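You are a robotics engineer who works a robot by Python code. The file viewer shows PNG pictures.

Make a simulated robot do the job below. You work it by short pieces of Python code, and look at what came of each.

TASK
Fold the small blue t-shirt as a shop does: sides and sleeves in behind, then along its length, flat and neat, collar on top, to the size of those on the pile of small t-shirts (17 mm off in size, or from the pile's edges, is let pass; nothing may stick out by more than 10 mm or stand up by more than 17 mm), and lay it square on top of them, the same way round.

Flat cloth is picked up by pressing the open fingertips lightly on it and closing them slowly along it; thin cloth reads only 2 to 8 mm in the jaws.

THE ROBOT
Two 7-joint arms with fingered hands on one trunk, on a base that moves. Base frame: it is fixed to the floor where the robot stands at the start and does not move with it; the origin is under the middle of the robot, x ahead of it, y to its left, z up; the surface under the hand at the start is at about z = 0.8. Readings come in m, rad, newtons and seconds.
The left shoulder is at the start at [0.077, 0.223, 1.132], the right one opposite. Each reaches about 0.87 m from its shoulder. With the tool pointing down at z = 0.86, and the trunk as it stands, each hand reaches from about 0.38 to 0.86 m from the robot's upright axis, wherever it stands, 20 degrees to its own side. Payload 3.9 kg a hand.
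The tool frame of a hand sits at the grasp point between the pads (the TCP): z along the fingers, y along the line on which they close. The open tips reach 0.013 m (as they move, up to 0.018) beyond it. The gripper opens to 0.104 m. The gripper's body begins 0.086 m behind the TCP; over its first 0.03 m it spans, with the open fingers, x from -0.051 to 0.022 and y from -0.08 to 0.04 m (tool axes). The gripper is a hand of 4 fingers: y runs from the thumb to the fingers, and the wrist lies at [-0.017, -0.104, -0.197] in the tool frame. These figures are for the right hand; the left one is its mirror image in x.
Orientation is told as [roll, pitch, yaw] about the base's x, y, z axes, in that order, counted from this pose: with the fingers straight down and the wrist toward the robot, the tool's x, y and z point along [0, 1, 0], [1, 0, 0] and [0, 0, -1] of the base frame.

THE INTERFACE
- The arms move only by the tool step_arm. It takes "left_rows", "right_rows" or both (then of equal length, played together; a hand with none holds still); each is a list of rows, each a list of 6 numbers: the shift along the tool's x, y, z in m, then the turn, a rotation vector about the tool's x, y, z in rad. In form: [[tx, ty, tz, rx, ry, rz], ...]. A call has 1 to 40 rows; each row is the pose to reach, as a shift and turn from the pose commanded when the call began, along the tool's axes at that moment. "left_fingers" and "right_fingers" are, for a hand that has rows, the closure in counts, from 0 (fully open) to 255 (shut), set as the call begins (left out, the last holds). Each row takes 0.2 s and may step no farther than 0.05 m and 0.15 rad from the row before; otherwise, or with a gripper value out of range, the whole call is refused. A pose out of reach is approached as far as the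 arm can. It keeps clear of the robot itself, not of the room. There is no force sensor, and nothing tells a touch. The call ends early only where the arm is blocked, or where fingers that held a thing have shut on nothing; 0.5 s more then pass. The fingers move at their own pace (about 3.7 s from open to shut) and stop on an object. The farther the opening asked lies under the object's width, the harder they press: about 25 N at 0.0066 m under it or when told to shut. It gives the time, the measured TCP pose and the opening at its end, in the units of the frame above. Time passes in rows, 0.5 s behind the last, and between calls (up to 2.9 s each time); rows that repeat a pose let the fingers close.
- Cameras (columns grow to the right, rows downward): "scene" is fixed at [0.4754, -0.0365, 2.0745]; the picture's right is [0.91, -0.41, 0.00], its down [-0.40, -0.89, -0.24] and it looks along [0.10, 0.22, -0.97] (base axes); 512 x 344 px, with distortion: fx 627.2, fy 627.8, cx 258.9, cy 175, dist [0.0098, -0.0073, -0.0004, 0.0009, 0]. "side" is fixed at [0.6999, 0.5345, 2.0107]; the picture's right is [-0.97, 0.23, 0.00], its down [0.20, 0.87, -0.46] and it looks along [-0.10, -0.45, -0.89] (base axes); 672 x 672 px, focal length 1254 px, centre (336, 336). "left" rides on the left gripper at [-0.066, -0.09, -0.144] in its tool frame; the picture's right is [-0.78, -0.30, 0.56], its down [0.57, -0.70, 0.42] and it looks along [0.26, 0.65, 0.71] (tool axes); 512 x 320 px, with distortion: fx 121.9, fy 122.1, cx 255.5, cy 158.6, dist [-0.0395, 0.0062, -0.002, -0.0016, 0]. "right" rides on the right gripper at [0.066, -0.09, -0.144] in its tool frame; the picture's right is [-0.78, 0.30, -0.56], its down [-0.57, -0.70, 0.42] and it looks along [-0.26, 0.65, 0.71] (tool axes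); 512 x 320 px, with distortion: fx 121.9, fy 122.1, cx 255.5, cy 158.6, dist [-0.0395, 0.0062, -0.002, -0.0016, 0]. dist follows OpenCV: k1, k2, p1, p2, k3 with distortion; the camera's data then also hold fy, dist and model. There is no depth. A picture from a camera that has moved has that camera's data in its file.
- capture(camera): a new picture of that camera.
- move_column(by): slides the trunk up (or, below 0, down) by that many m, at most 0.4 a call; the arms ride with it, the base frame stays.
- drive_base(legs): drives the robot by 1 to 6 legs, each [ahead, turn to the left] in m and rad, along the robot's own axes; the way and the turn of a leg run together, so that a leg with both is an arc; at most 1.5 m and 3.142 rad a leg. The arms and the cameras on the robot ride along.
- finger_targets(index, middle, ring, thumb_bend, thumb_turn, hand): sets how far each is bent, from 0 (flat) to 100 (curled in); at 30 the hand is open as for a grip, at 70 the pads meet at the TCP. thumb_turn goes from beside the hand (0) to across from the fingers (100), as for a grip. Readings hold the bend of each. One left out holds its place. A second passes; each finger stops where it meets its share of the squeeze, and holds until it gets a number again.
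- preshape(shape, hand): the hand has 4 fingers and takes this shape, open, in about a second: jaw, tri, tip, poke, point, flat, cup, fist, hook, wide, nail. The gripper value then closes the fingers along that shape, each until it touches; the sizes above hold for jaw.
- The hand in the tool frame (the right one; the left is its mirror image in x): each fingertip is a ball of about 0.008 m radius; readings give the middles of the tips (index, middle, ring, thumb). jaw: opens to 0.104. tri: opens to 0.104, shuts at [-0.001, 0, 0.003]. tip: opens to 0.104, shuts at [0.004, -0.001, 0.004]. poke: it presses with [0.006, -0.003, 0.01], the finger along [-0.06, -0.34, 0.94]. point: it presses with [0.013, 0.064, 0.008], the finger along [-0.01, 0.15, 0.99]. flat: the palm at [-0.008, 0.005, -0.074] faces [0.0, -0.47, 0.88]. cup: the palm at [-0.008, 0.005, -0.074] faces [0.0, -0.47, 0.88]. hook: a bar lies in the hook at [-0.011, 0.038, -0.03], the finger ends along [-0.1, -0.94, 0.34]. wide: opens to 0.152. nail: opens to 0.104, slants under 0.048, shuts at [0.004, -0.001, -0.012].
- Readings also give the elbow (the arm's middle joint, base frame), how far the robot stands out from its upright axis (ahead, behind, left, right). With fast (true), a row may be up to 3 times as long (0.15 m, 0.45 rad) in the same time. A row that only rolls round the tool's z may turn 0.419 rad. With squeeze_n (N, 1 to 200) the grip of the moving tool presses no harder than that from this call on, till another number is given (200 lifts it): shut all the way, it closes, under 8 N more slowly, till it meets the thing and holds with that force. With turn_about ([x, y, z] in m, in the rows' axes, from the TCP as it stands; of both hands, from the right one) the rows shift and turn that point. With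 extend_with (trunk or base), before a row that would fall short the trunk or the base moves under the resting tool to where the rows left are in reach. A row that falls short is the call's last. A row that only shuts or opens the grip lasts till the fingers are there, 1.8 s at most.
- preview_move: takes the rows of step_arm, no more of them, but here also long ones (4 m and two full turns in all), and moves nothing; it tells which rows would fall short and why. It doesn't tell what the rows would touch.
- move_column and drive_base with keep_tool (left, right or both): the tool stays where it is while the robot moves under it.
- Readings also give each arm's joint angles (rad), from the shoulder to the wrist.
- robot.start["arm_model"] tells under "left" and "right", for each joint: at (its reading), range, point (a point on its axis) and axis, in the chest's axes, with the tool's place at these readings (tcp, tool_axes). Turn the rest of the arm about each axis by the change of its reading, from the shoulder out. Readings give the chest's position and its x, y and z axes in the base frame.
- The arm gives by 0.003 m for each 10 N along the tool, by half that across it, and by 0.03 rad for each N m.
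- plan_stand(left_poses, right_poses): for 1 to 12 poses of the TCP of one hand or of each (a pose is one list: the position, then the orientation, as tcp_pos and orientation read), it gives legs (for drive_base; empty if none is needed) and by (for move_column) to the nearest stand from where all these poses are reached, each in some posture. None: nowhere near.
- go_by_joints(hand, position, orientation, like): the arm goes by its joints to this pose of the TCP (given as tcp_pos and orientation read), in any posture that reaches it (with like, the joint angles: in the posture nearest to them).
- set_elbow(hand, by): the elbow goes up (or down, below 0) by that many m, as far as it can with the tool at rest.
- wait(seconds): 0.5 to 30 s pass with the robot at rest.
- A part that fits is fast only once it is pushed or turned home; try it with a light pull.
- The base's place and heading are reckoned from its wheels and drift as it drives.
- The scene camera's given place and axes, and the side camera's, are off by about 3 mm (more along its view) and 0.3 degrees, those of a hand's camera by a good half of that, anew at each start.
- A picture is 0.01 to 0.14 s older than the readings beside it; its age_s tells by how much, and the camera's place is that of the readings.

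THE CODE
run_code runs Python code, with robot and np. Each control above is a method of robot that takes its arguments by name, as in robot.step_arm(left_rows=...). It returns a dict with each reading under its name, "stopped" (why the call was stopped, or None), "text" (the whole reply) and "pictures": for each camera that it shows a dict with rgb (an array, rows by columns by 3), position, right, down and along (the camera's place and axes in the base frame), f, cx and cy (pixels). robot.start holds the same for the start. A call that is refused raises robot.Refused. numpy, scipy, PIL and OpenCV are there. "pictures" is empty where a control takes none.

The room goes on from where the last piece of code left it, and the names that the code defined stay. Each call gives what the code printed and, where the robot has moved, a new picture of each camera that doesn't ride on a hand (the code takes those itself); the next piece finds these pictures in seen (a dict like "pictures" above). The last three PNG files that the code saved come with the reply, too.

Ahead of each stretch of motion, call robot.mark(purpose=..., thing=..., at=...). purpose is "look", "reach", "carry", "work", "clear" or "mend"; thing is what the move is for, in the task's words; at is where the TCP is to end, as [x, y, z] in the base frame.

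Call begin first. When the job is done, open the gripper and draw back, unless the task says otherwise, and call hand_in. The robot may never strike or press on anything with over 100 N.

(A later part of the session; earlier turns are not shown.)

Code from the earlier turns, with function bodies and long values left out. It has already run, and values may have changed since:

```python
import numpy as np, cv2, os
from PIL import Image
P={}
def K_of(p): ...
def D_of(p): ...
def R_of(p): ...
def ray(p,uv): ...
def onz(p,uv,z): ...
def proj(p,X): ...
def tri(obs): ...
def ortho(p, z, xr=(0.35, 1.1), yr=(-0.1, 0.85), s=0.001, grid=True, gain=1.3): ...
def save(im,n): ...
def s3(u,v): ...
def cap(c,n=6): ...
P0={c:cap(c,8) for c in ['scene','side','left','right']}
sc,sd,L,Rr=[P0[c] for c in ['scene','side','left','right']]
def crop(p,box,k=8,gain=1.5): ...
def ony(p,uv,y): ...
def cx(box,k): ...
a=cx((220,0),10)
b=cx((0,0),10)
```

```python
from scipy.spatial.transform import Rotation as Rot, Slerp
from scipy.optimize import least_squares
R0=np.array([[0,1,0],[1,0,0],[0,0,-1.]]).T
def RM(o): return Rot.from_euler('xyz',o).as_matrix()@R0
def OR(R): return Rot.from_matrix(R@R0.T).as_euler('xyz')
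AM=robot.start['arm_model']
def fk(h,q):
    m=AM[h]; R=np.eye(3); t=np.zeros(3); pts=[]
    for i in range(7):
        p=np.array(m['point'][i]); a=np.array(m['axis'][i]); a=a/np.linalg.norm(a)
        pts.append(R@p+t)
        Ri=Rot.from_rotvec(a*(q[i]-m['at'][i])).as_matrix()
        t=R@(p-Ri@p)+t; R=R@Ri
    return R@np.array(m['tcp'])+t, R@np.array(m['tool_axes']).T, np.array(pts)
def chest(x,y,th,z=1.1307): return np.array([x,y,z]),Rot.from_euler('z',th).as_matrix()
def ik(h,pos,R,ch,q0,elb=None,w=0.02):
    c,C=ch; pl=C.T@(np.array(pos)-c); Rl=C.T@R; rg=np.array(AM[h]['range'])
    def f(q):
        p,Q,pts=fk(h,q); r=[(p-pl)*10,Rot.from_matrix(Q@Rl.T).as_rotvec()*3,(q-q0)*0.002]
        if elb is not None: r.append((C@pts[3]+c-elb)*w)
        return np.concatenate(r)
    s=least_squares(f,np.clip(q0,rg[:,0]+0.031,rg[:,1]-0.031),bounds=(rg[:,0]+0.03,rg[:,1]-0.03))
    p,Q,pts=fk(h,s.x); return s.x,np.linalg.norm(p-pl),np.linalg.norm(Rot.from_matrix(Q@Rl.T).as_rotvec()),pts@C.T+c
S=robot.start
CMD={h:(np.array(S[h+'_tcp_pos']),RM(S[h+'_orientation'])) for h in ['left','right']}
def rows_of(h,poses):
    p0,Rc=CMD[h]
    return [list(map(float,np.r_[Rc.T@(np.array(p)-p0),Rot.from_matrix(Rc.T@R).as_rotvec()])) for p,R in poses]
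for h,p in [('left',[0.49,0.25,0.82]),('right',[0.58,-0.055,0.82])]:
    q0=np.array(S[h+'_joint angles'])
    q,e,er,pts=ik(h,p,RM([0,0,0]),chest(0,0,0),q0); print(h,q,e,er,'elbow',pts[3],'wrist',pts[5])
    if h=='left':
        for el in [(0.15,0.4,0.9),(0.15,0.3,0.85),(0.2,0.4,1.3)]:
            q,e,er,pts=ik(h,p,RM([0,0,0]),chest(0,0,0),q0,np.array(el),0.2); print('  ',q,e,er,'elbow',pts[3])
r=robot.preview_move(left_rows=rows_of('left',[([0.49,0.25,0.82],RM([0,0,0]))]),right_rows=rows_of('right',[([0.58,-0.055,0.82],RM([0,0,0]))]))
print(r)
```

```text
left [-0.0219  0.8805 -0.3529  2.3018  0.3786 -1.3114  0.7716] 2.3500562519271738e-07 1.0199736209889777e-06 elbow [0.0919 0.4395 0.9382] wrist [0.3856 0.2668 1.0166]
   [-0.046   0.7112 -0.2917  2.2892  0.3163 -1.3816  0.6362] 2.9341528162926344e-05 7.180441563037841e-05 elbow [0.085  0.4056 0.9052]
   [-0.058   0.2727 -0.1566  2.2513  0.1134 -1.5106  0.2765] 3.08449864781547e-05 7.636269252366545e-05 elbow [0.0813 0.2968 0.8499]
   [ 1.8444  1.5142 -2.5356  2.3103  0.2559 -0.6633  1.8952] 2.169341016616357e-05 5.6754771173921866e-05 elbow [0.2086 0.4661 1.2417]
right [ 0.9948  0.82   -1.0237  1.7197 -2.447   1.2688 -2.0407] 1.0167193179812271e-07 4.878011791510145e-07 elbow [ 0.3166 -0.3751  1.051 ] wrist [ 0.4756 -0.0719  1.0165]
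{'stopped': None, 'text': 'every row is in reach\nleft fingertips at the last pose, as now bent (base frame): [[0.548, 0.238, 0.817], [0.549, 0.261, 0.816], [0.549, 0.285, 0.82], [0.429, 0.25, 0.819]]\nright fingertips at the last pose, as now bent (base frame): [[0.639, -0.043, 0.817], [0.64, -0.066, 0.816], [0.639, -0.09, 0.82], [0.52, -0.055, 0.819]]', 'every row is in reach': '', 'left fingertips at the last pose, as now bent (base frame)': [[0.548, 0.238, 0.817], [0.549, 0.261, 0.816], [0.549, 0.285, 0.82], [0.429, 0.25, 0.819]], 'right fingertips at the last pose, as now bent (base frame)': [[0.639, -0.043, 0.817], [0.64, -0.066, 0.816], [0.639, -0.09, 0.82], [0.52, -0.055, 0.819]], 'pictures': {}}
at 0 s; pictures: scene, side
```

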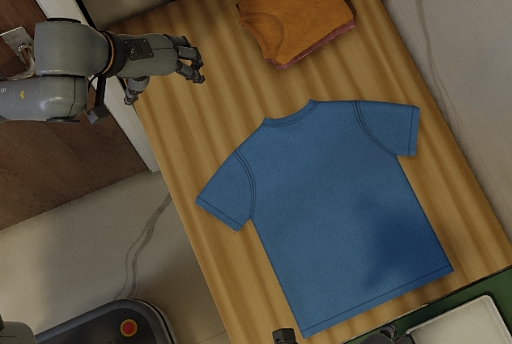

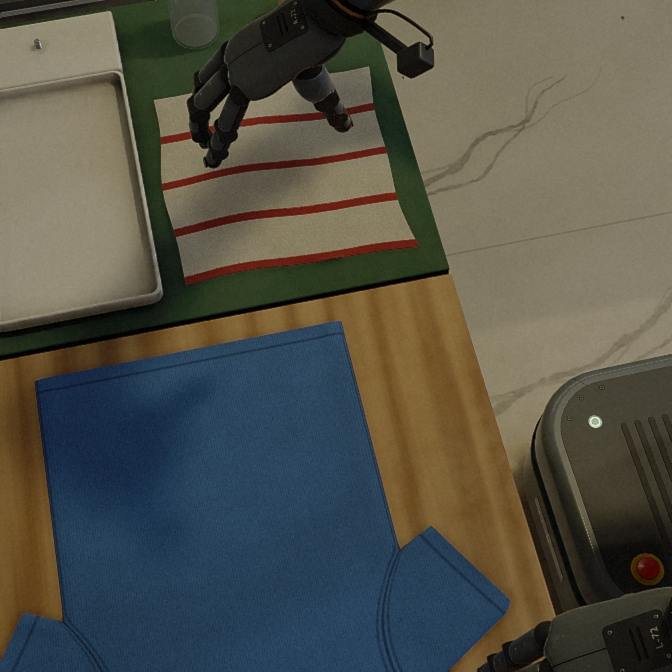

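```python
def campose(h,pos,R):
    p=dict(P0[h]); p0,Rs=np.array(S[h+'_tcp_pos']),RM(S[h+'_orientation'])
    T=R@Rs.T
    p['position']=np.array(pos)+T@(P0[h]['position']-p0)
    for k in ['right','down','along']: p[k]=T@P0[h][k]
    return p
pile=np.array([[0.75,0.455,0.825],[0.935,0.487,0.825],[0.905,0.66,0.825],[0.72,0.625,0.825]])
for pos,yaw in [([0.595,-0.09,1.0],0),([0.595,-0.09,1.0],0.25),([0.595,-0.09,1.0],0.4),([0.59,-0.07,0.9],0),([0.59,-0.07,0.9],0.25),([0.59,-0.07,0.9],0.4)]:
    print(pos,yaw,proj(campose('right',pos,RM([0,0,yaw])),pile).round().tolist())
for pos,yaw in [([0.49,0.3,1.03],0),([0.49,0.3,1.03],0.3),([0.49,0.3,1.03],0.5),([0.49,0.26,0.9],0),([0.49,0.26,0.9],0.5)]:
    print(pos,yaw,proj(campose('left',pos,RM([0,0,yaw])),pile).round().tolist())
# shirt outline from the scene camera
def blue(im):
    im=im.astype(float); return (im[...,2]-im[...,0])
zc=0.805
o=ortho(sc,zc,xr=(0.42,1.02),yr=(-0.13,0.42),s=0.0005,grid=False,gain=1)
m=(blue(o)>-10).astype(np.uint8)
cs,_=cv2.findContours(m,cv2.RETR_EXTERNAL,cv2.CHAIN_APPROX_NONE)
for cc in cs:
    if cv2.contourArea(cc)>1e5:
        ap=cv2.approxPolyDP(cc,4,True)[:,0]; print([(round(1.02-v*0.0005,4),round(0.42-u*0.0005,4)) for u,v in ap])
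save(ortho(sd,zc,xr=(0.42,1.02),yr=(-0.2,0.42),s=0.0006),'c1.png')
```

```text
[0.595, -0.09, 1.0] 0 [[39.0, 17.0], [116.0, 15.0], [12.0, -63.0], [-390.0, -247.0]]
[0.595, -0.09, 1.0] 0.25 [[127.0, 39.0], [176.0, 39.0], [136.0, 2.0], [62.0, -18.0]]
[0.595, -0.09, 1.0] 0.4 [[160.0, 48.0], [201.0, 51.0], [173.0, 21.0], [122.0, 8.0]]
[0.59, -0.07, 0.9] 0 [[-10.0, -68.0], [114.0, -28.0], [-69.0, -200.0], [-1996.0, -1585.0]]
[0.59, -0.07, 0.9] 0.25 [[127.0, -0.0], [184.0, 12.0], [137.0, -35.0], [28.0, -97.0]]
[0.59, -0.07, 0.9] 0.4 [[166.0, 18.0], [211.0, 30.0], [179.0, -6.0], [119.0, -34.0]]
[0.49, 0.3, 1.03] 0 [[237.0, 165.0], [226.0, 144.0], [205.0, 165.0], [211.0, 190.0]]
[0.49, 0.3, 1.03] 0.3 [[249.0, 149.0], [244.0, 124.0], [220.0, 141.0], [222.0, 167.0]]
[0.49, 0.3, 1.03] 0.5 [[259.0, 139.0], [258.0, 111.0], [232.0, 126.0], [230.0, 153.0]]
[0.49, 0.26, 0.9] 0 [[206.0, 158.0], [200.0, 135.0], [178.0, 160.0], [178.0, 187.0]]
[0.49, 0.26, 0.9] 0.5 [[232.0, 123.0], [235.0, 95.0], [210.0, 114.0], [203.0, 141.0]]
[(np.float64(0.9725), np.float64(0.254)), (np.float64(0.886), np.float64(0.3075)), (np.float64(0.7905), np.float64(0.348)), (np.float64(0.7725), np.float64(0.361)), (np.float64(0.7485), np.float64(0.35)), (np.float64(0.7215), np.float64(0.3465)), (np.float64(0.693), np.float64(0.3495)), (np.float64(0.677), np.float64(0.3555)), (np.float64(0.668), np.float64(0.3625)), (np.float64(0.6635), np.float64(0.362)), (np.float64(0.6505), np.float64(0.351)), (np.float64(0.548), np.float64(0.3095)), (np.float64(0.467), np.float64(0.2625)), (np.float64(0.46), np.float64(0.251)), (np.float64(0.5125), np.float64(0.1655)), (np.float64(0.5175), np.float64(0.1635)), (np.float64(0.5465), np.float64(0.1765)), (np.float64(0.551), np.float64(0.174)), (np.float64(0.5495), np.float64(-0.0825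)), (np.float64(0.8425), np.float64(-0.0885)), (np.float64(0.879), np.float64(-0.0865)), (np.float64(0.8835), np.float64(0.169)), (np.float64(0.8885), np.float64(0.1725)), (np.float64(0.914), np.float64(0.1605)), (np.float64(0.9215), np.float64(0.16)), (np.float64(0.974), np.float64(0.241)), (np.float64(0.976), np.float64(0.248))]
at 0 s; pictures: c1.png
```

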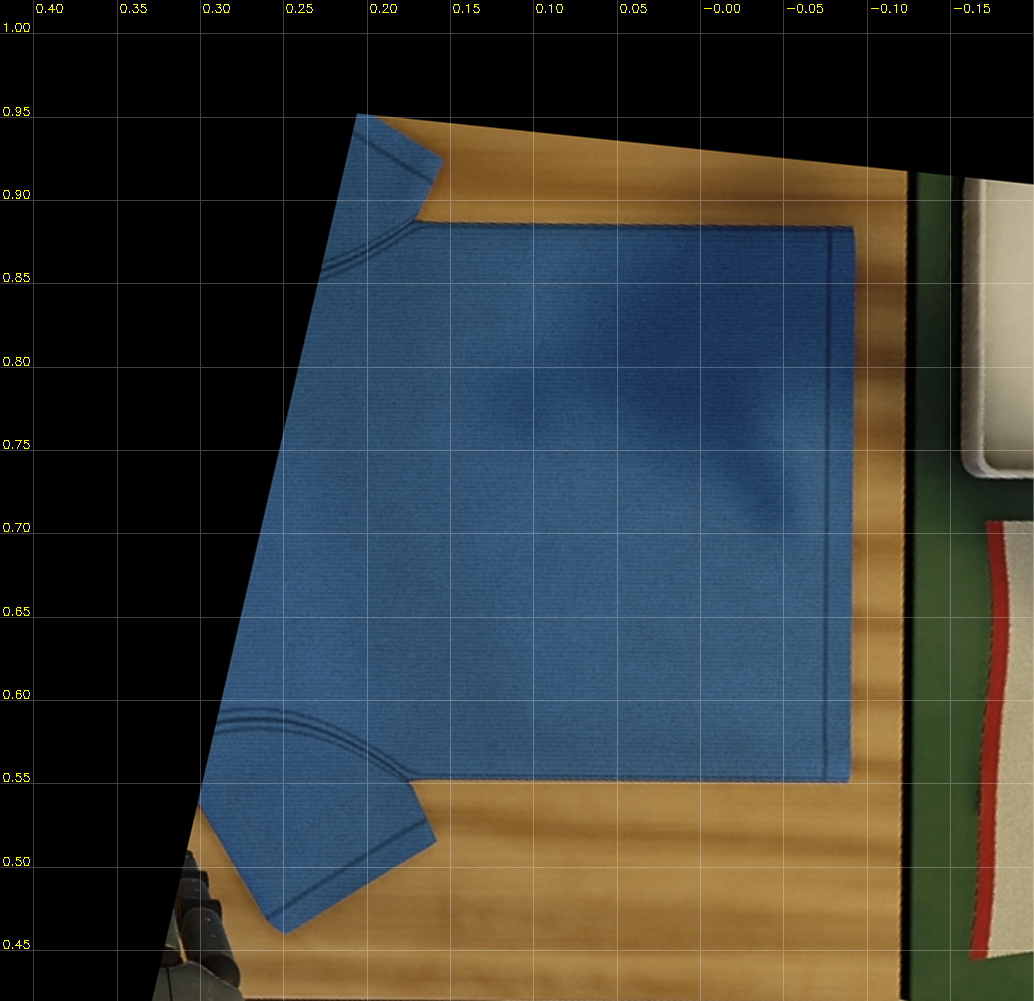

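```python
LAST=S
def show(r):
    for h in ['left','right']:
        p=np.array(r[h+'_tcp_pos'])
        print(h,'tcp',p,'err mm',np.round((p-CMD[h][0])*1000,1),'ori',r[h+'_orientation'],'open',r[h+'_opening'],'bend',r[h+'_bend'],'elbow',r[h+'_elbow'])
    print('stopped',r['stopped'],'t',r['time'],'chest',r['chest position'],'out',r['stands out'])
def ease(n):
    t=np.arange(1,n+1)/n; return 0.5*t+0.5*(t*t*(3-2*t))
def line(h,p,R,n,start=None,lin=False):
    p0,Ra=start if start is not None else CMD[h]
    rv=Rot.from_matrix(R@Ra.T).as_rotvec()
    return [(p0+(np.array(p)-p0)*s,Rot.from_rotvec(rv*s).as_matrix()@Ra) for s in (np.arange(1,n+1)/n if lin else ease(n))]
def go(left=None,right=None,lf=None,rf=None,quiet=False,**kw):
    global LAST
    a=dict(kw)
    if left is not None:
        a['left_rows']=rows_of('left',left)
        if lf is not None: a['left_fingers']=int(lf)
    if right is not None:
        a['right_rows']=rows_of('right',right)
        if rf is not None: a['right_fingers']=int(rf)
    r=robot.step_arm(**a)
    for h,pl in [('left',left),('right',right)]:
        if pl is not None:
            if r['stopped'] is None: CMD[h]=(np.array(pl[-1][0],float),pl[-1][1])
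            else: CMD[h]=(np.array(r[h+'_tcp_pos']),RM(r[h+'_orientation']))
    LAST=r
    if not quiet: show(r)
    if r['stopped'] is not None: print(r['text'])
    return r
robot.mark(purpose='reach',thing='small blue t-shirt, near sleeve and hem corner',at=[0.497,0.243,0.82])
r=go(left=line('left',[0.496,0.29,1.01],RM([0,0,0]),6),right=line('right',[0.595,-0.09,1.0],RM([0,0,0.4]),6),lf=150,rf=150)
print(r['text'])
P1={c:cap(c,8) for c in ['scene','left','right']}
save(crop(P1['right'],(90,0,240,90),8,1.8),'c1.png')
save(ortho(P1['right'],0.826,xr=(0.65,1.0),yr=(0.4,0.72),s=0.0004,gain=1.8),'c2.png')
save(crop(P1['left'],(0,0,512,320),3,1.5),'c3.png')
```

```text
left tcp [0.496  0.2897 1.0102] err mm [ 0.  -0.3  0.2] ori [0.003, 0.004, 0.002] open 0.0414 bend [55.0, 55.0, 53.0, 53.0, 100.0] elbow [0.144, 0.4899, 1.038]
right tcp [ 0.5946 -0.0891  1.0004] err mm [-0.4  0.9  0.4] ori [0.004, -0.002, 0.4] open 0.0407 bend [54.0, 54.0, 53.0, 55.0, 100.0] elbow [0.3041, -0.413, 1.119]
stopped None t 1.7 chest [-0.0001, 0.0001, 1.1306] out [0.67, 0.24, 0.57, 0.49]
time: 1.7
left_tcp_pos: [0.496, 0.2897, 1.0102]
left_orientation: [0.003, 0.004, 0.002]
left_opening: 0.0414
left_shape: jaw
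left_bend: [55.0, 55.0, 53.0, 53.0, 100.0]
left_fingertips: [[-0.0091, 0.0274, 0.0044], [0.0108, 0.0278, 0.0027], [0.0315, 0.0286, 0.0002], [-0.001, -0.0286, 0.002]]
left_joint angles: [0.227, 1.201, 0.037, 2.395, 1.016, -1.58, 0.799]
left_elbow: [0.144, 0.4899, 1.038]
right_tcp_pos: [0.5946, -0.0891, 1.0004]
right_orientation: [0.004, -0.002, 0.4]
right_opening: 0.0407
right_shape: jaw
right_bend: [54.0, 54.0, 53.0, 55.0, 100.0]
right_fingertips: [[0.0092, 0.0274, 0.0049], [-0.0108, 0.0295, 0.0044], [-0.0321, 0.0301, 0.0011], [0.0001, -0.0285, 0.0027]]
right_joint angles: [1.127, 1.031, -0.775, 1.693, -1.918, 1.265, -2.7]
right_elbow: [0.3041, -0.413, 1.119]
left joints allow a turn about the tool's z of: [3.84, -2.094]
right joints allow a turn about the tool's z of: [2.967, -0.175]
trunk travel left (down, up): [-0.583, 0.357]
robot x, y, heading: [0.0021, 0.0006, -0.0]
stands out: [0.67, 0.24, 0.57, 0.49]
chest position: [-0.0001, 0.0001, 1.1306]
chest axes: [[1.0, 0.0, -0.0002], [0.0, 1.0, 0.0], [0.0002, 0.0, 1.0]]
at 2 s; pictures: scene, side, c1.png, c2.png, c3.png
```

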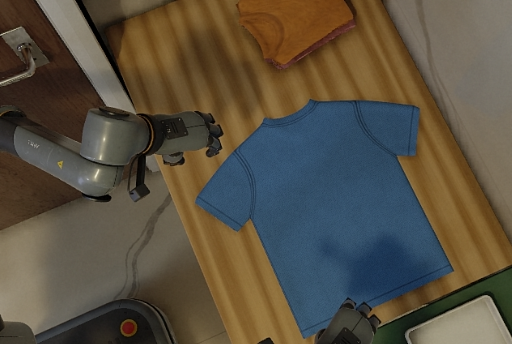

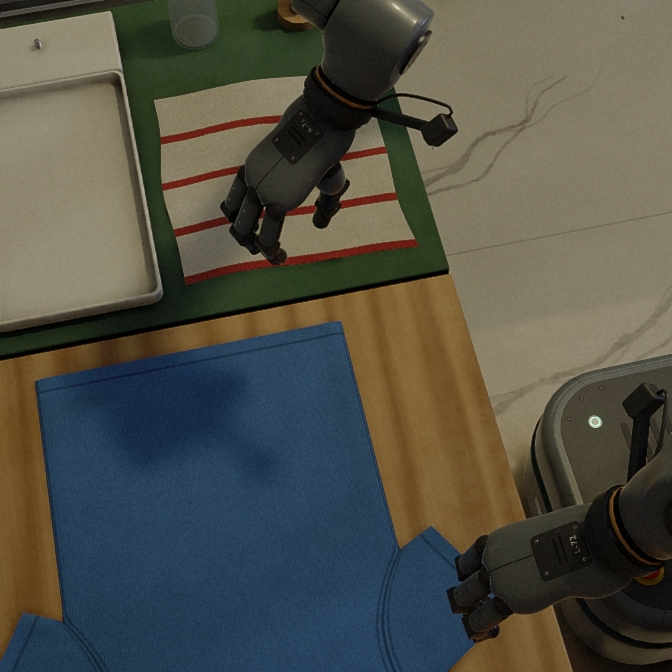

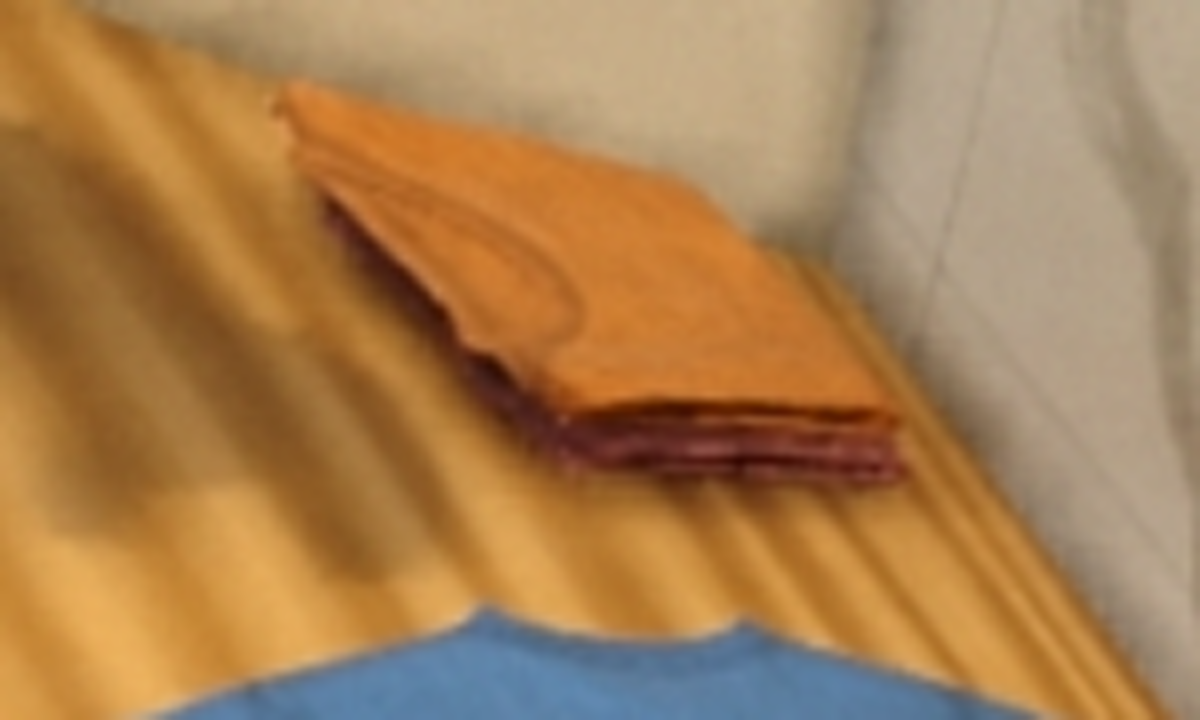

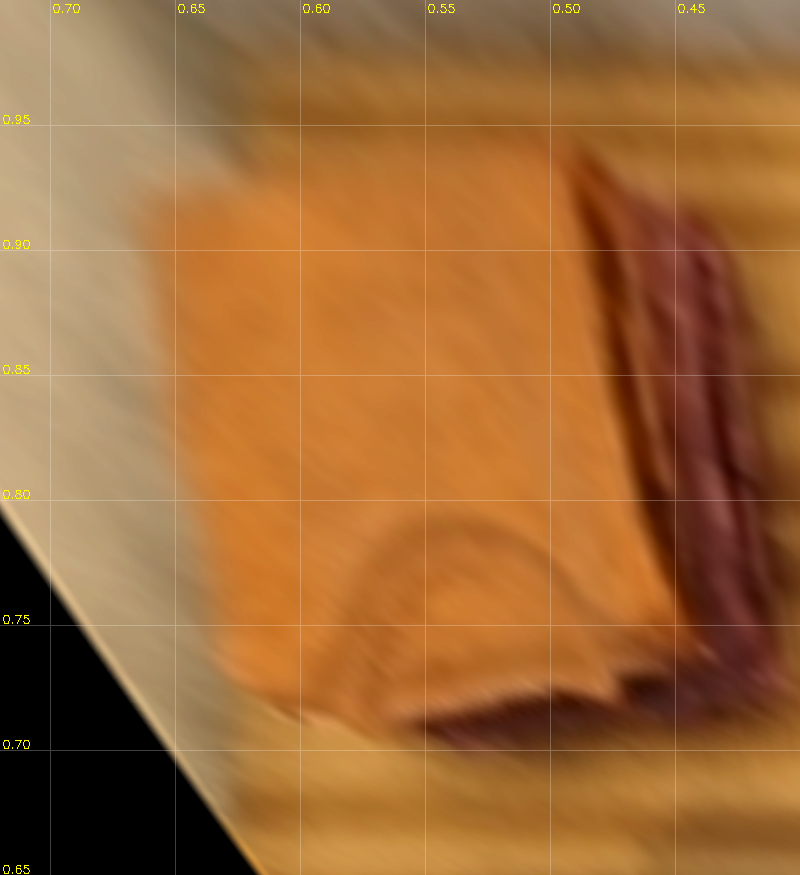

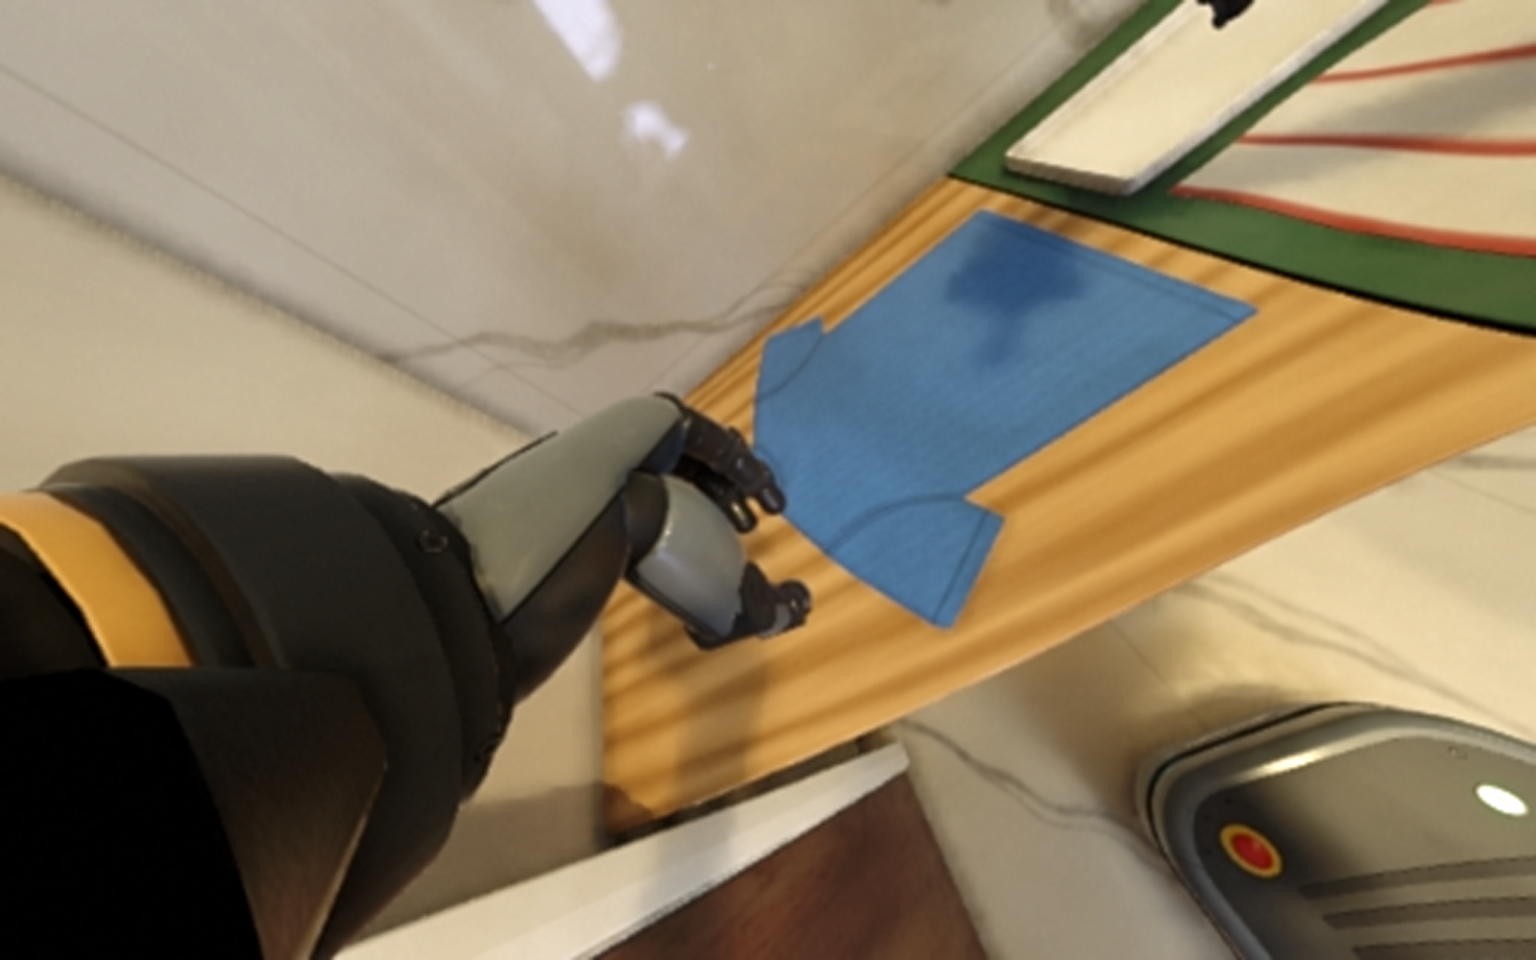

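```python
save(crop(P1['scene'],(0,0,130,210),5,1.8),'c1.png')
def edgepts(p,z,xr=(0.42,1.02),yr=(-0.13,0.42),s=0.001,thr=-10):
    o=ortho(p,z,xr=xr,yr=yr,s=s,grid=False,gain=1)
    b=o.astype(float); m=((b[...,2]-b[...,0])/(b.sum(2)+20)>-0.03)&(b[...,2]>45)&((b[...,2]-b[...,0])>-8)
    return m
def edge_along(p,z,p0,dirv,half=0.02):
    t=np.arange(-half,half,0.0002); pts=np.array([p0[0],p0[1],z])+t[:,None]*np.array([dirv[0],dirv[1],0])
    uv=proj(p,pts).astype(np.float32)
    c=cv2.remap(p['rgb'].astype(np.float32),uv[:,0:1],uv[:,1:2],cv2.INTER_LINEAR)[:,0]
    b=c[:,2]-c[:,0]; mid=(b[:20].mean()+b[-20:].mean())/2
    if abs(b[:20].mean()-b[-20:].mean())<25: return np.nan
    i=np.argmin(np.abs(b-mid)); return t[i]
views={'sc':P0['scene'],'sd':P0['side'],'L0':P0['left'],'L1':P1['left'],'R0':P0['right'],'R1':P1['right']}
for z in [0.795,0.80,0.805,0.81]:
    print('z',z)
    for nm,p0,dv in [('near side',(0.55,0.05),(1,0)),('far side',(0.882,0.05),(1,0)),('hem',(0.62,-0.085),(0,1)),('sleeve hem',(0.487,0.207),(0.853,0.52)),('shoulder',(0.6,0.331),(0.38,-0.92))]:
        print('  ',nm,{k:round(float(edge_along(p,z,p0,dv))*1000,1) for k,p in views.items()})
```

```text
z 0.795
   near side {'sc': 0.6, 'sd': 0.8, 'L0': 9.0, 'L1': 8.6, 'R0': 2.4, 'R1': 2.6}
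   far side {'sc': 3.0, 'sd': 5.2, 'L0': 10.0, 'L1': 9.4, 'R0': 5.8, 'R1': 6.0}
   hem {'sc': -0.6, 'sd': -10.6, 'L0': -2.0, 'L1': -0.2, 'R0': -6.4, 'R1': -7.4}
   sleeve hem {'sc': 0.4, 'sd': -4.2, 'L0': 7.4, 'L1': 7.4, 'R0': 0.2, 'R1': 0.2}
   shoulder {'sc': -3.0, 'sd': nan, 'L0': -1.8, 'L1': -3.6, 'R0': 1.8, 'R1': 1.0}
z 0.8
   near side {'sc': 0.2, 'sd': 1.2, 'L0': 7.4, 'L1': 6.4, 'R0': 2.0, 'R1': 1.6}
   far side {'sc': 1.4, 'sd': 4.2, 'L0': 6.8, 'L1': 5.0, 'R0': 2.2, 'R1': 1.4}
   hem {'sc': -0.4, 'sd': -8.0, 'L0': 2.2, 'L1': 4.2, 'R0': -6.2, 'R1': -7.2}
   sleeve hem {'sc': -0.2, 'sd': -2.8, 'L0': 7.0, 'L1': 6.4, 'R0': -1.2, 'R1': -1.8}
   shoulder {'sc': -2.0, 'sd': nan, 'L0': -2.4, 'L1': -3.2, 'R0': 5.6, 'R1': 5.6}
z 0.805
   near side {'sc': -0.0, 'sd': 1.8, 'L0': 5.6, 'L1': 4.2, 'R0': 1.6, 'R1': 0.6}
   far side {'sc': -0.2, 'sd': 3.4, 'L0': 3.2, 'L1': -0.2, 'R0': -1.8, 'R1': -3.6}
   hem {'sc': -0.2, 'sd': -5.4, 'L0': 7.0, 'L1': 9.2, 'R0': -5.8, 'R1': -6.8}
   sleeve hem {'sc': -0.6, 'sd': -1.2, 'L0': 6.8, 'L1': 5.4, 'R0': -2.6, 'R1': -4.0}
   shoulder {'sc': -0.8, 'sd': nan, 'L0': -2.8, 'L1': -2.8, 'R0': 9.2, 'R1': 10.2}
z 0.81
   near side {'sc': -0.2, 'sd': 2.4, 'L0': 4.0, 'L1': 2.0, 'R0': 1.2, 'R1': -0.4}
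   far side {'sc': -1.6, 'sd': 2.8, 'L0': -1.2, 'L1': -5.8, 'R0': -5.6, 'R1': -8.0}
   hem {'sc': -0.0, 'sd': -2.8, 'L0': 12.2, 'L1': 14.6, 'R0': -5.6, 'R1': -6.4}
   sleeve hem {'sc': -1.2, 'sd': 0.2, 'L0': 6.6, 'L1': 4.4, 'R0': -3.8, 'R1': -5.8}
   shoulder {'sc': 0.6, 'sd': nan, 'L0': -3.4, 'L1': -2.2, 'R0': 12.8, 'R1': 13.8}
at 2 s; pictures: c1.png
```

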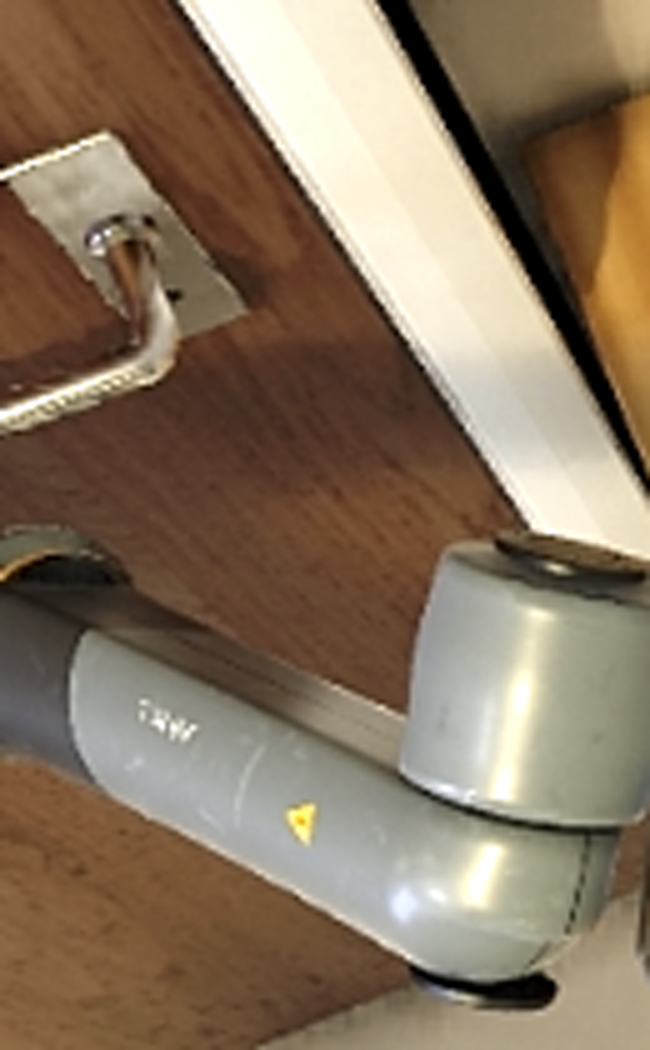

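```python
a=cx((0,0),5); root=ony(P1['scene'],a(122,240),0.61); print('lever root',root,'lever',onz(P1['scene'],a(130,378),root[2]),onz(P1['scene'],a(0,420),root[2]))
robot.mark(purpose='reach',thing='small blue t-shirt, near sleeve and hem corner',at=[0.496,0.255,0.82])
r=robot.set_elbow(hand='left',by=-0.08); show(r)
V=RM([0,0,0])
r=go(left=line('left',[0.496,0.255,0.828],V,7),right=line('right',[0.5715,-0.067,0.828],V,7),lf=178,rf=178)
print(r['left_fingertips'],r['right_fingertips'],r['left_joint angles'],r['right_joint angles'])
P2={c:cap(c,8) for c in ['left','right']}
def mark_tips(p,r,h,box,k,gain=1.8):
    im=crop(p,box,k,gain); R=RM(r[h+'_orientation']); t=np.array(r[h+'_tcp_pos'])+np.array(r[h+'_fingertips'])@R.T
    for u,v in proj(p,t): cv2.circle(im,(int((u-box[0]+0.5)*k),int((v-box[1]+0.5)*k)),3,(255,0,0),-1)
    return im
save(mark_tips(P2['left'],r,'left',(170,90,400,290),5),'c1.png')
save(mark_tips(P2['right'],r,'right',(110,90,340,290),5),'c2.png')
save(crop(P2['left'],(0,0,512,320),3,1.8),'c3.png')
```

```text
lever root [0.2843 0.61   0.9966] lever [0.2691 0.5565 0.9966] [0.2201 0.5602 0.9966]
left tcp [0.4957 0.2897 1.0098] err mm [-0.3 -0.3 -0.2] ori [-0.002, 0.005, 0.002] open 0.0432 bend [54.0, 54.0, 53.0, 52.0, 100.0] elbow [0.177, 0.434, 0.9592]
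right tcp [ 0.5949 -0.0905  0.9997] err mm [-0.1 -0.5 -0.3] ori [0.004, -0.002, 0.398] open 0.0418 bend [54.0, 54.0, 53.0, 54.0, 100.0] elbow [0.3041, -0.4139, 1.1191]
stopped None t 2.7 chest [0.0005, -0.0003, 1.1314] out [0.67, 0.24, 0.51, 0.49]
left tcp [0.4958 0.2551 0.8283] err mm [-0.2  0.1  0.3] ori [0.003, -0.002, 0.0] open 0.031 bend [58.0, 58.0, 58.0, 58.0, 100.0] elbow [0.0921, 0.4117, 0.911]
right tcp [ 0.571  -0.0669  0.8283] err mm [-0.5  0.1  0.3] ori [0.005, 0.002, 0.0] open 0.0302 bend [59.0, 58.0, 58.0, 59.0, 100.0] elbow [0.3072, -0.388, 1.05]
stopped None t 4.6 chest [0.0001, 0.0, 1.1307] out [0.63, 0.24, 0.49, 0.46]
[[-0.0084, 0.0237, 0.0033], [0.0105, 0.0237, 0.004], [0.031, 0.0236, 0.0001], [0.0005, -0.024, 0.0034]] [[0.0088, 0.0227, 0.004], [-0.0106, 0.0232, 0.0041], [-0.0313, 0.0229, 0.001], [-0.0004, -0.0244, 0.0027]] [-0.021, 0.742, -0.279, 2.286, 0.354, -1.389, 0.644] [0.958, 0.866, -0.981, 1.78, -2.435, 1.286, -2.054]
at 5 s; pictures: scene, side, c1.png, c2.png, c3.png
```

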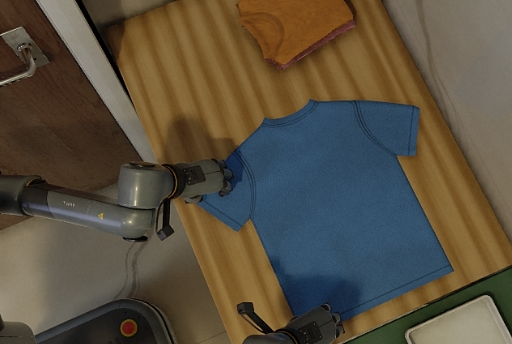

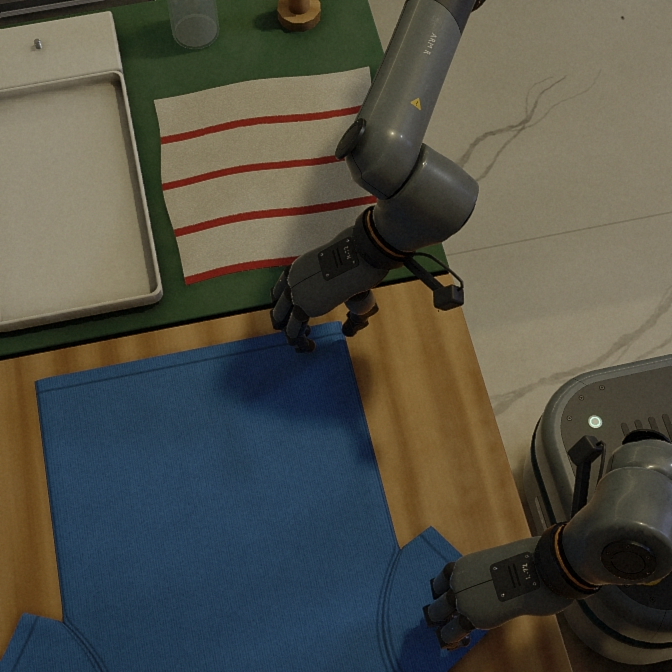

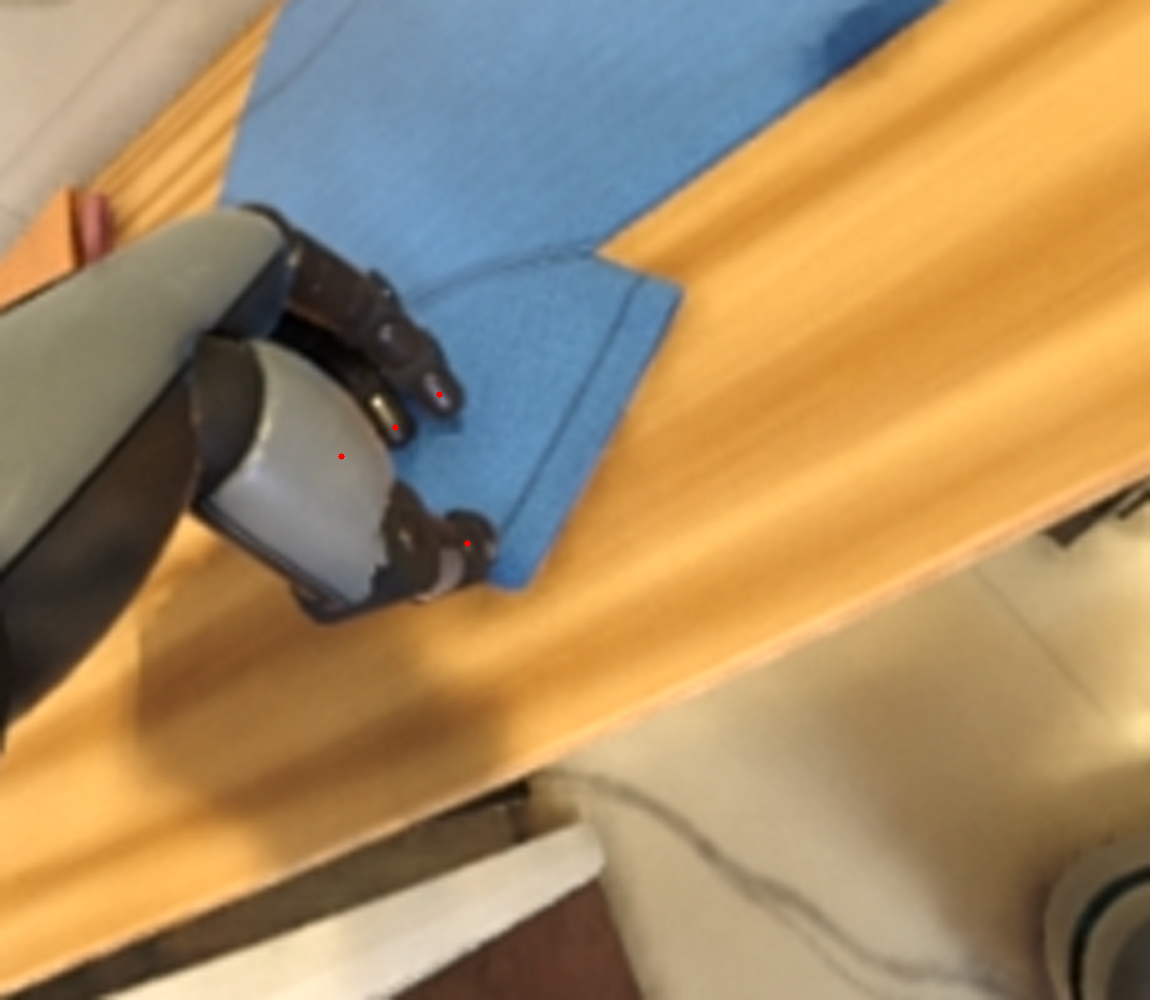

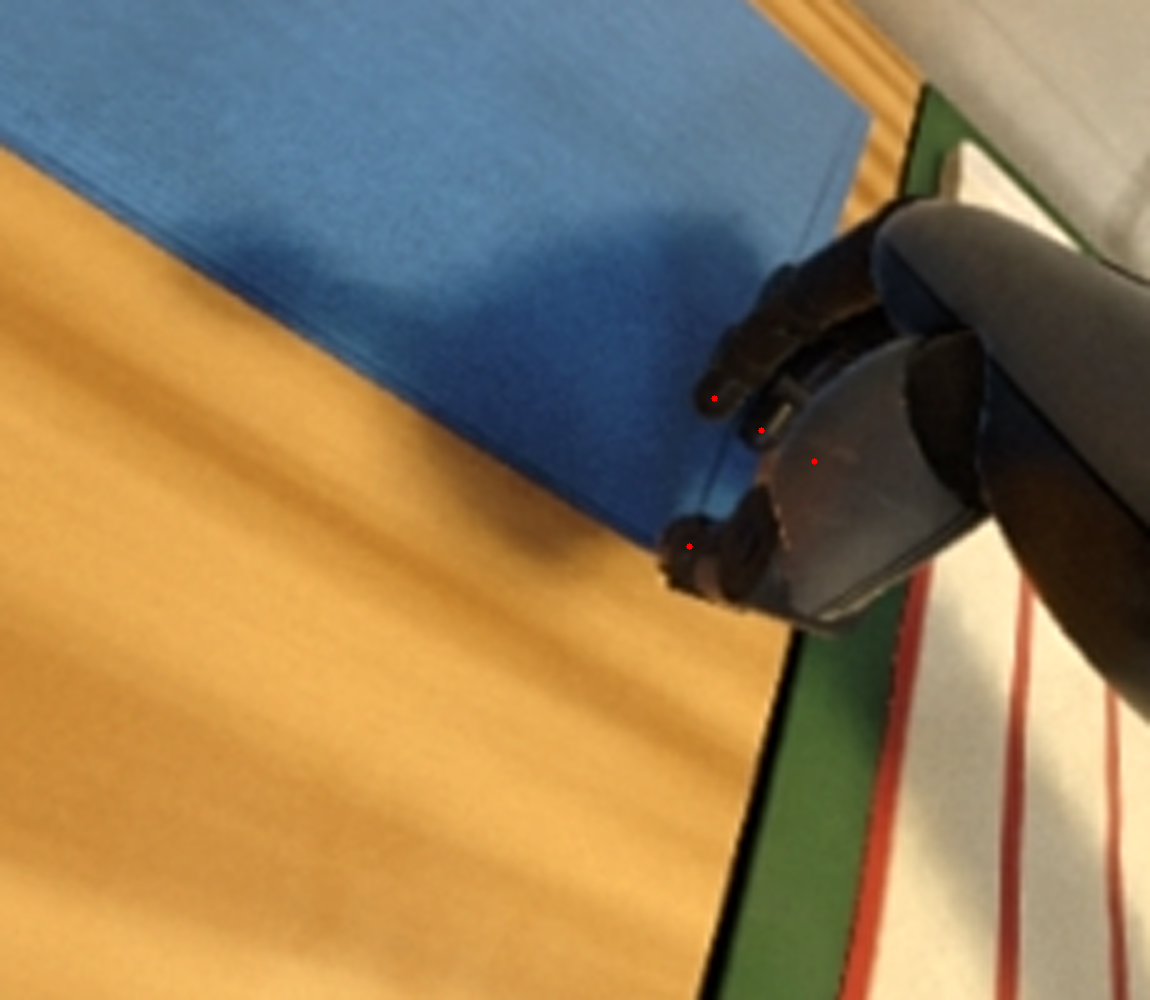

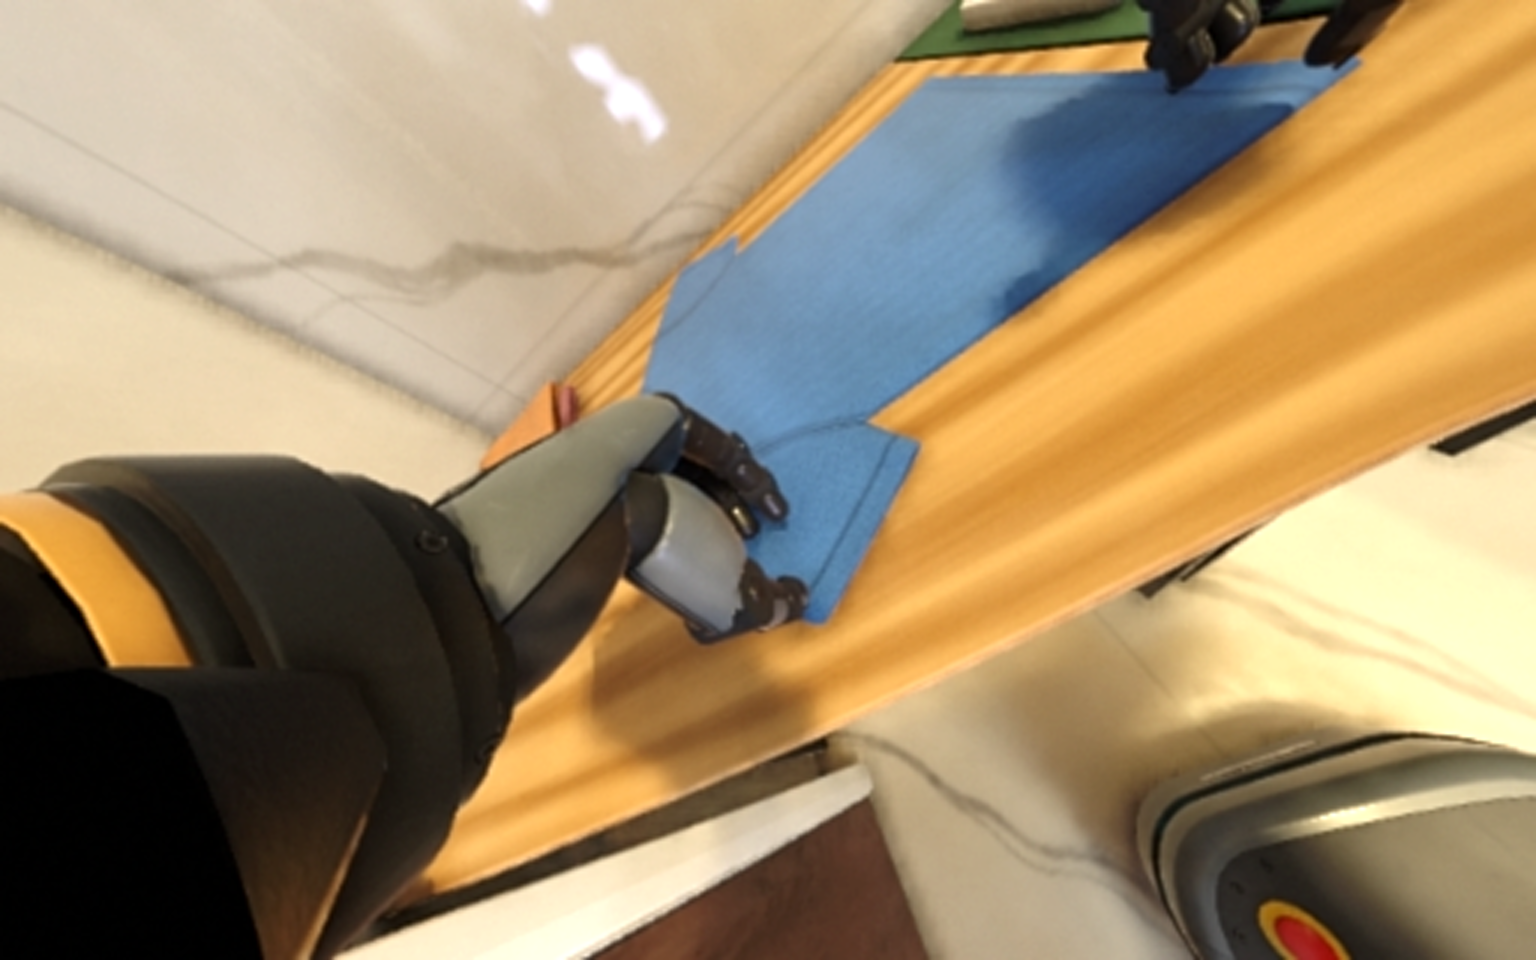

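```python
print('legs',onz(P2['left'],s3(1145,597),0),onz(P2['left'],s3(1138,588),0),onz(P2['left'],s3(1450,455),0),onz(P2['left'],s3(1432,445),0),onz(P2['left'],s3(825,772),0))
views={'L0':P0['left'],'L1':P1['left'],'L2':P2['left'],'R0':P0['right'],'R1':P1['right'],'R2':P2['right']}
for z in [0.795,0.80,0.805]:
    print('z',z)
    for nm,p0,dv in [('near side',(0.55,0.0),(1,0)),('near side',(0.55,0.12),(1,0)),('far side',(0.882,0.0),(1,0)),('hem',(0.8,-0.087),(0,1)),('sleeve hem',(0.487,0.207),(0.853,0.52)),('sleeve low',(0.535,0.171),(-0.4,0.92))]:
        print('  ',nm,{k:round(float(edge_along(p,z,p0,dv))*1000,1) for k,p in views.items()})
save(ortho(P2['left'],0.80,xr=(0.42,0.62),yr=(0.12,0.34),s=0.00025,gain=1.6),'c1.png')
save(ortho(P2['right'],0.80,xr=(0.5,0.7),yr=(-0.14,0.08),s=0.00025,gain=1.6),'c2.png')
```

```text
legs [ 0.4625 -0.0595  0.    ] [ 0.4803 -0.0622  0.    ] [ 0.457  -0.5183  0.    ] [ 0.4778 -0.5226  0.    ] [0.4207 0.7077 0.    ]
z 0.795
   near side {'L0': 8.6, 'L1': 8.0, 'L2': 1.2, 'R0': 2.0, 'R1': 1.6, 'R2': 1.6}
   near side {'L0': 9.2, 'L1': 8.8, 'L2': 3.8, 'R0': 3.0, 'R1': 3.4, 'R2': 3.8}
   far side {'L0': 9.8, 'L1': 9.0, 'L2': -0.8, 'R0': 5.6, 'R1': 6.0, 'R2': 8.6}
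   hem {'L0': -1.8, 'L1': 0.4, 'L2': 6.4, 'R0': -6.2, 'R1': -4.4, 'R2': -11.0}
   sleeve hem {'L0': 7.4, 'L1': 7.4, 'L2': 4.4, 'R0': 0.2, 'R1': 0.2, 'R2': nan}
   sleeve low {'L0': -2.0, 'L1': -0.2, 'L2': 1.6, 'R0': -3.2, 'R1': -2.8, 'R2': -2.2}
z 0.8
   near side {'L0': 7.0, 'L1': 5.8, 'L2': -2.8, 'R0': 1.6, 'R1': 0.6, 'R2': -0.4}
   near side {'L0': 7.6, 'L1': 6.8, 'L2': -0.4, 'R0': 2.6, 'R1': 2.4, 'R2': 1.8}
   far side {'L0': 6.6, 'L1': 4.4, 'L2': -8.8, 'R0': 2.0, 'R1': 1.2, 'R2': 0.2}
   hem {'L0': 2.6, 'L1': 5.2, 'L2': 15.6, 'R0': -6.0, 'R1': -2.0, 'R2': -8.8}
   sleeve hem {'L0': 7.0, 'L1': 6.4, 'L2': 2.0, 'R0': -1.2, 'R1': -1.8, 'R2': nan}
   sleeve low {'L0': -0.0, 'L1': 1.2, 'L2': 3.6, 'R0': -5.4, 'R1': -5.6, 'R2': -6.2}
z 0.805
   near side {'L0': 5.4, 'L1': 3.8, 'L2': -6.6, 'R0': 1.2, 'R1': -0.2, 'R2': -2.2}
   near side {'L0': 6.0, 'L1': 4.6, 'L2': -4.8, 'R0': 2.4, 'R1': 1.4, 'R2': -0.2}
   far side {'L0': 2.4, 'L1': -1.0, 'L2': nan, 'R0': -2.0, 'R1': -4.0, 'R2': -8.2}
   hem {'L0': 7.6, 'L1': 10.4, 'L2': -5.6, 'R0': -5.8, 'R1': nan, 'R2': -6.0}
   sleeve hem {'L0': 6.8, 'L1': 5.4, 'L2': -0.4, 'R0': -2.6, 'R1': -4.0, 'R2': nan}
   sleeve low {'L0': 2.2, 'L1': 2.6, 'L2': 6.0, 'R0': -7.8, 'R1': -8.2, 'R2': -10.0}
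at 5 s; pictures: c1.png, c2.png
```

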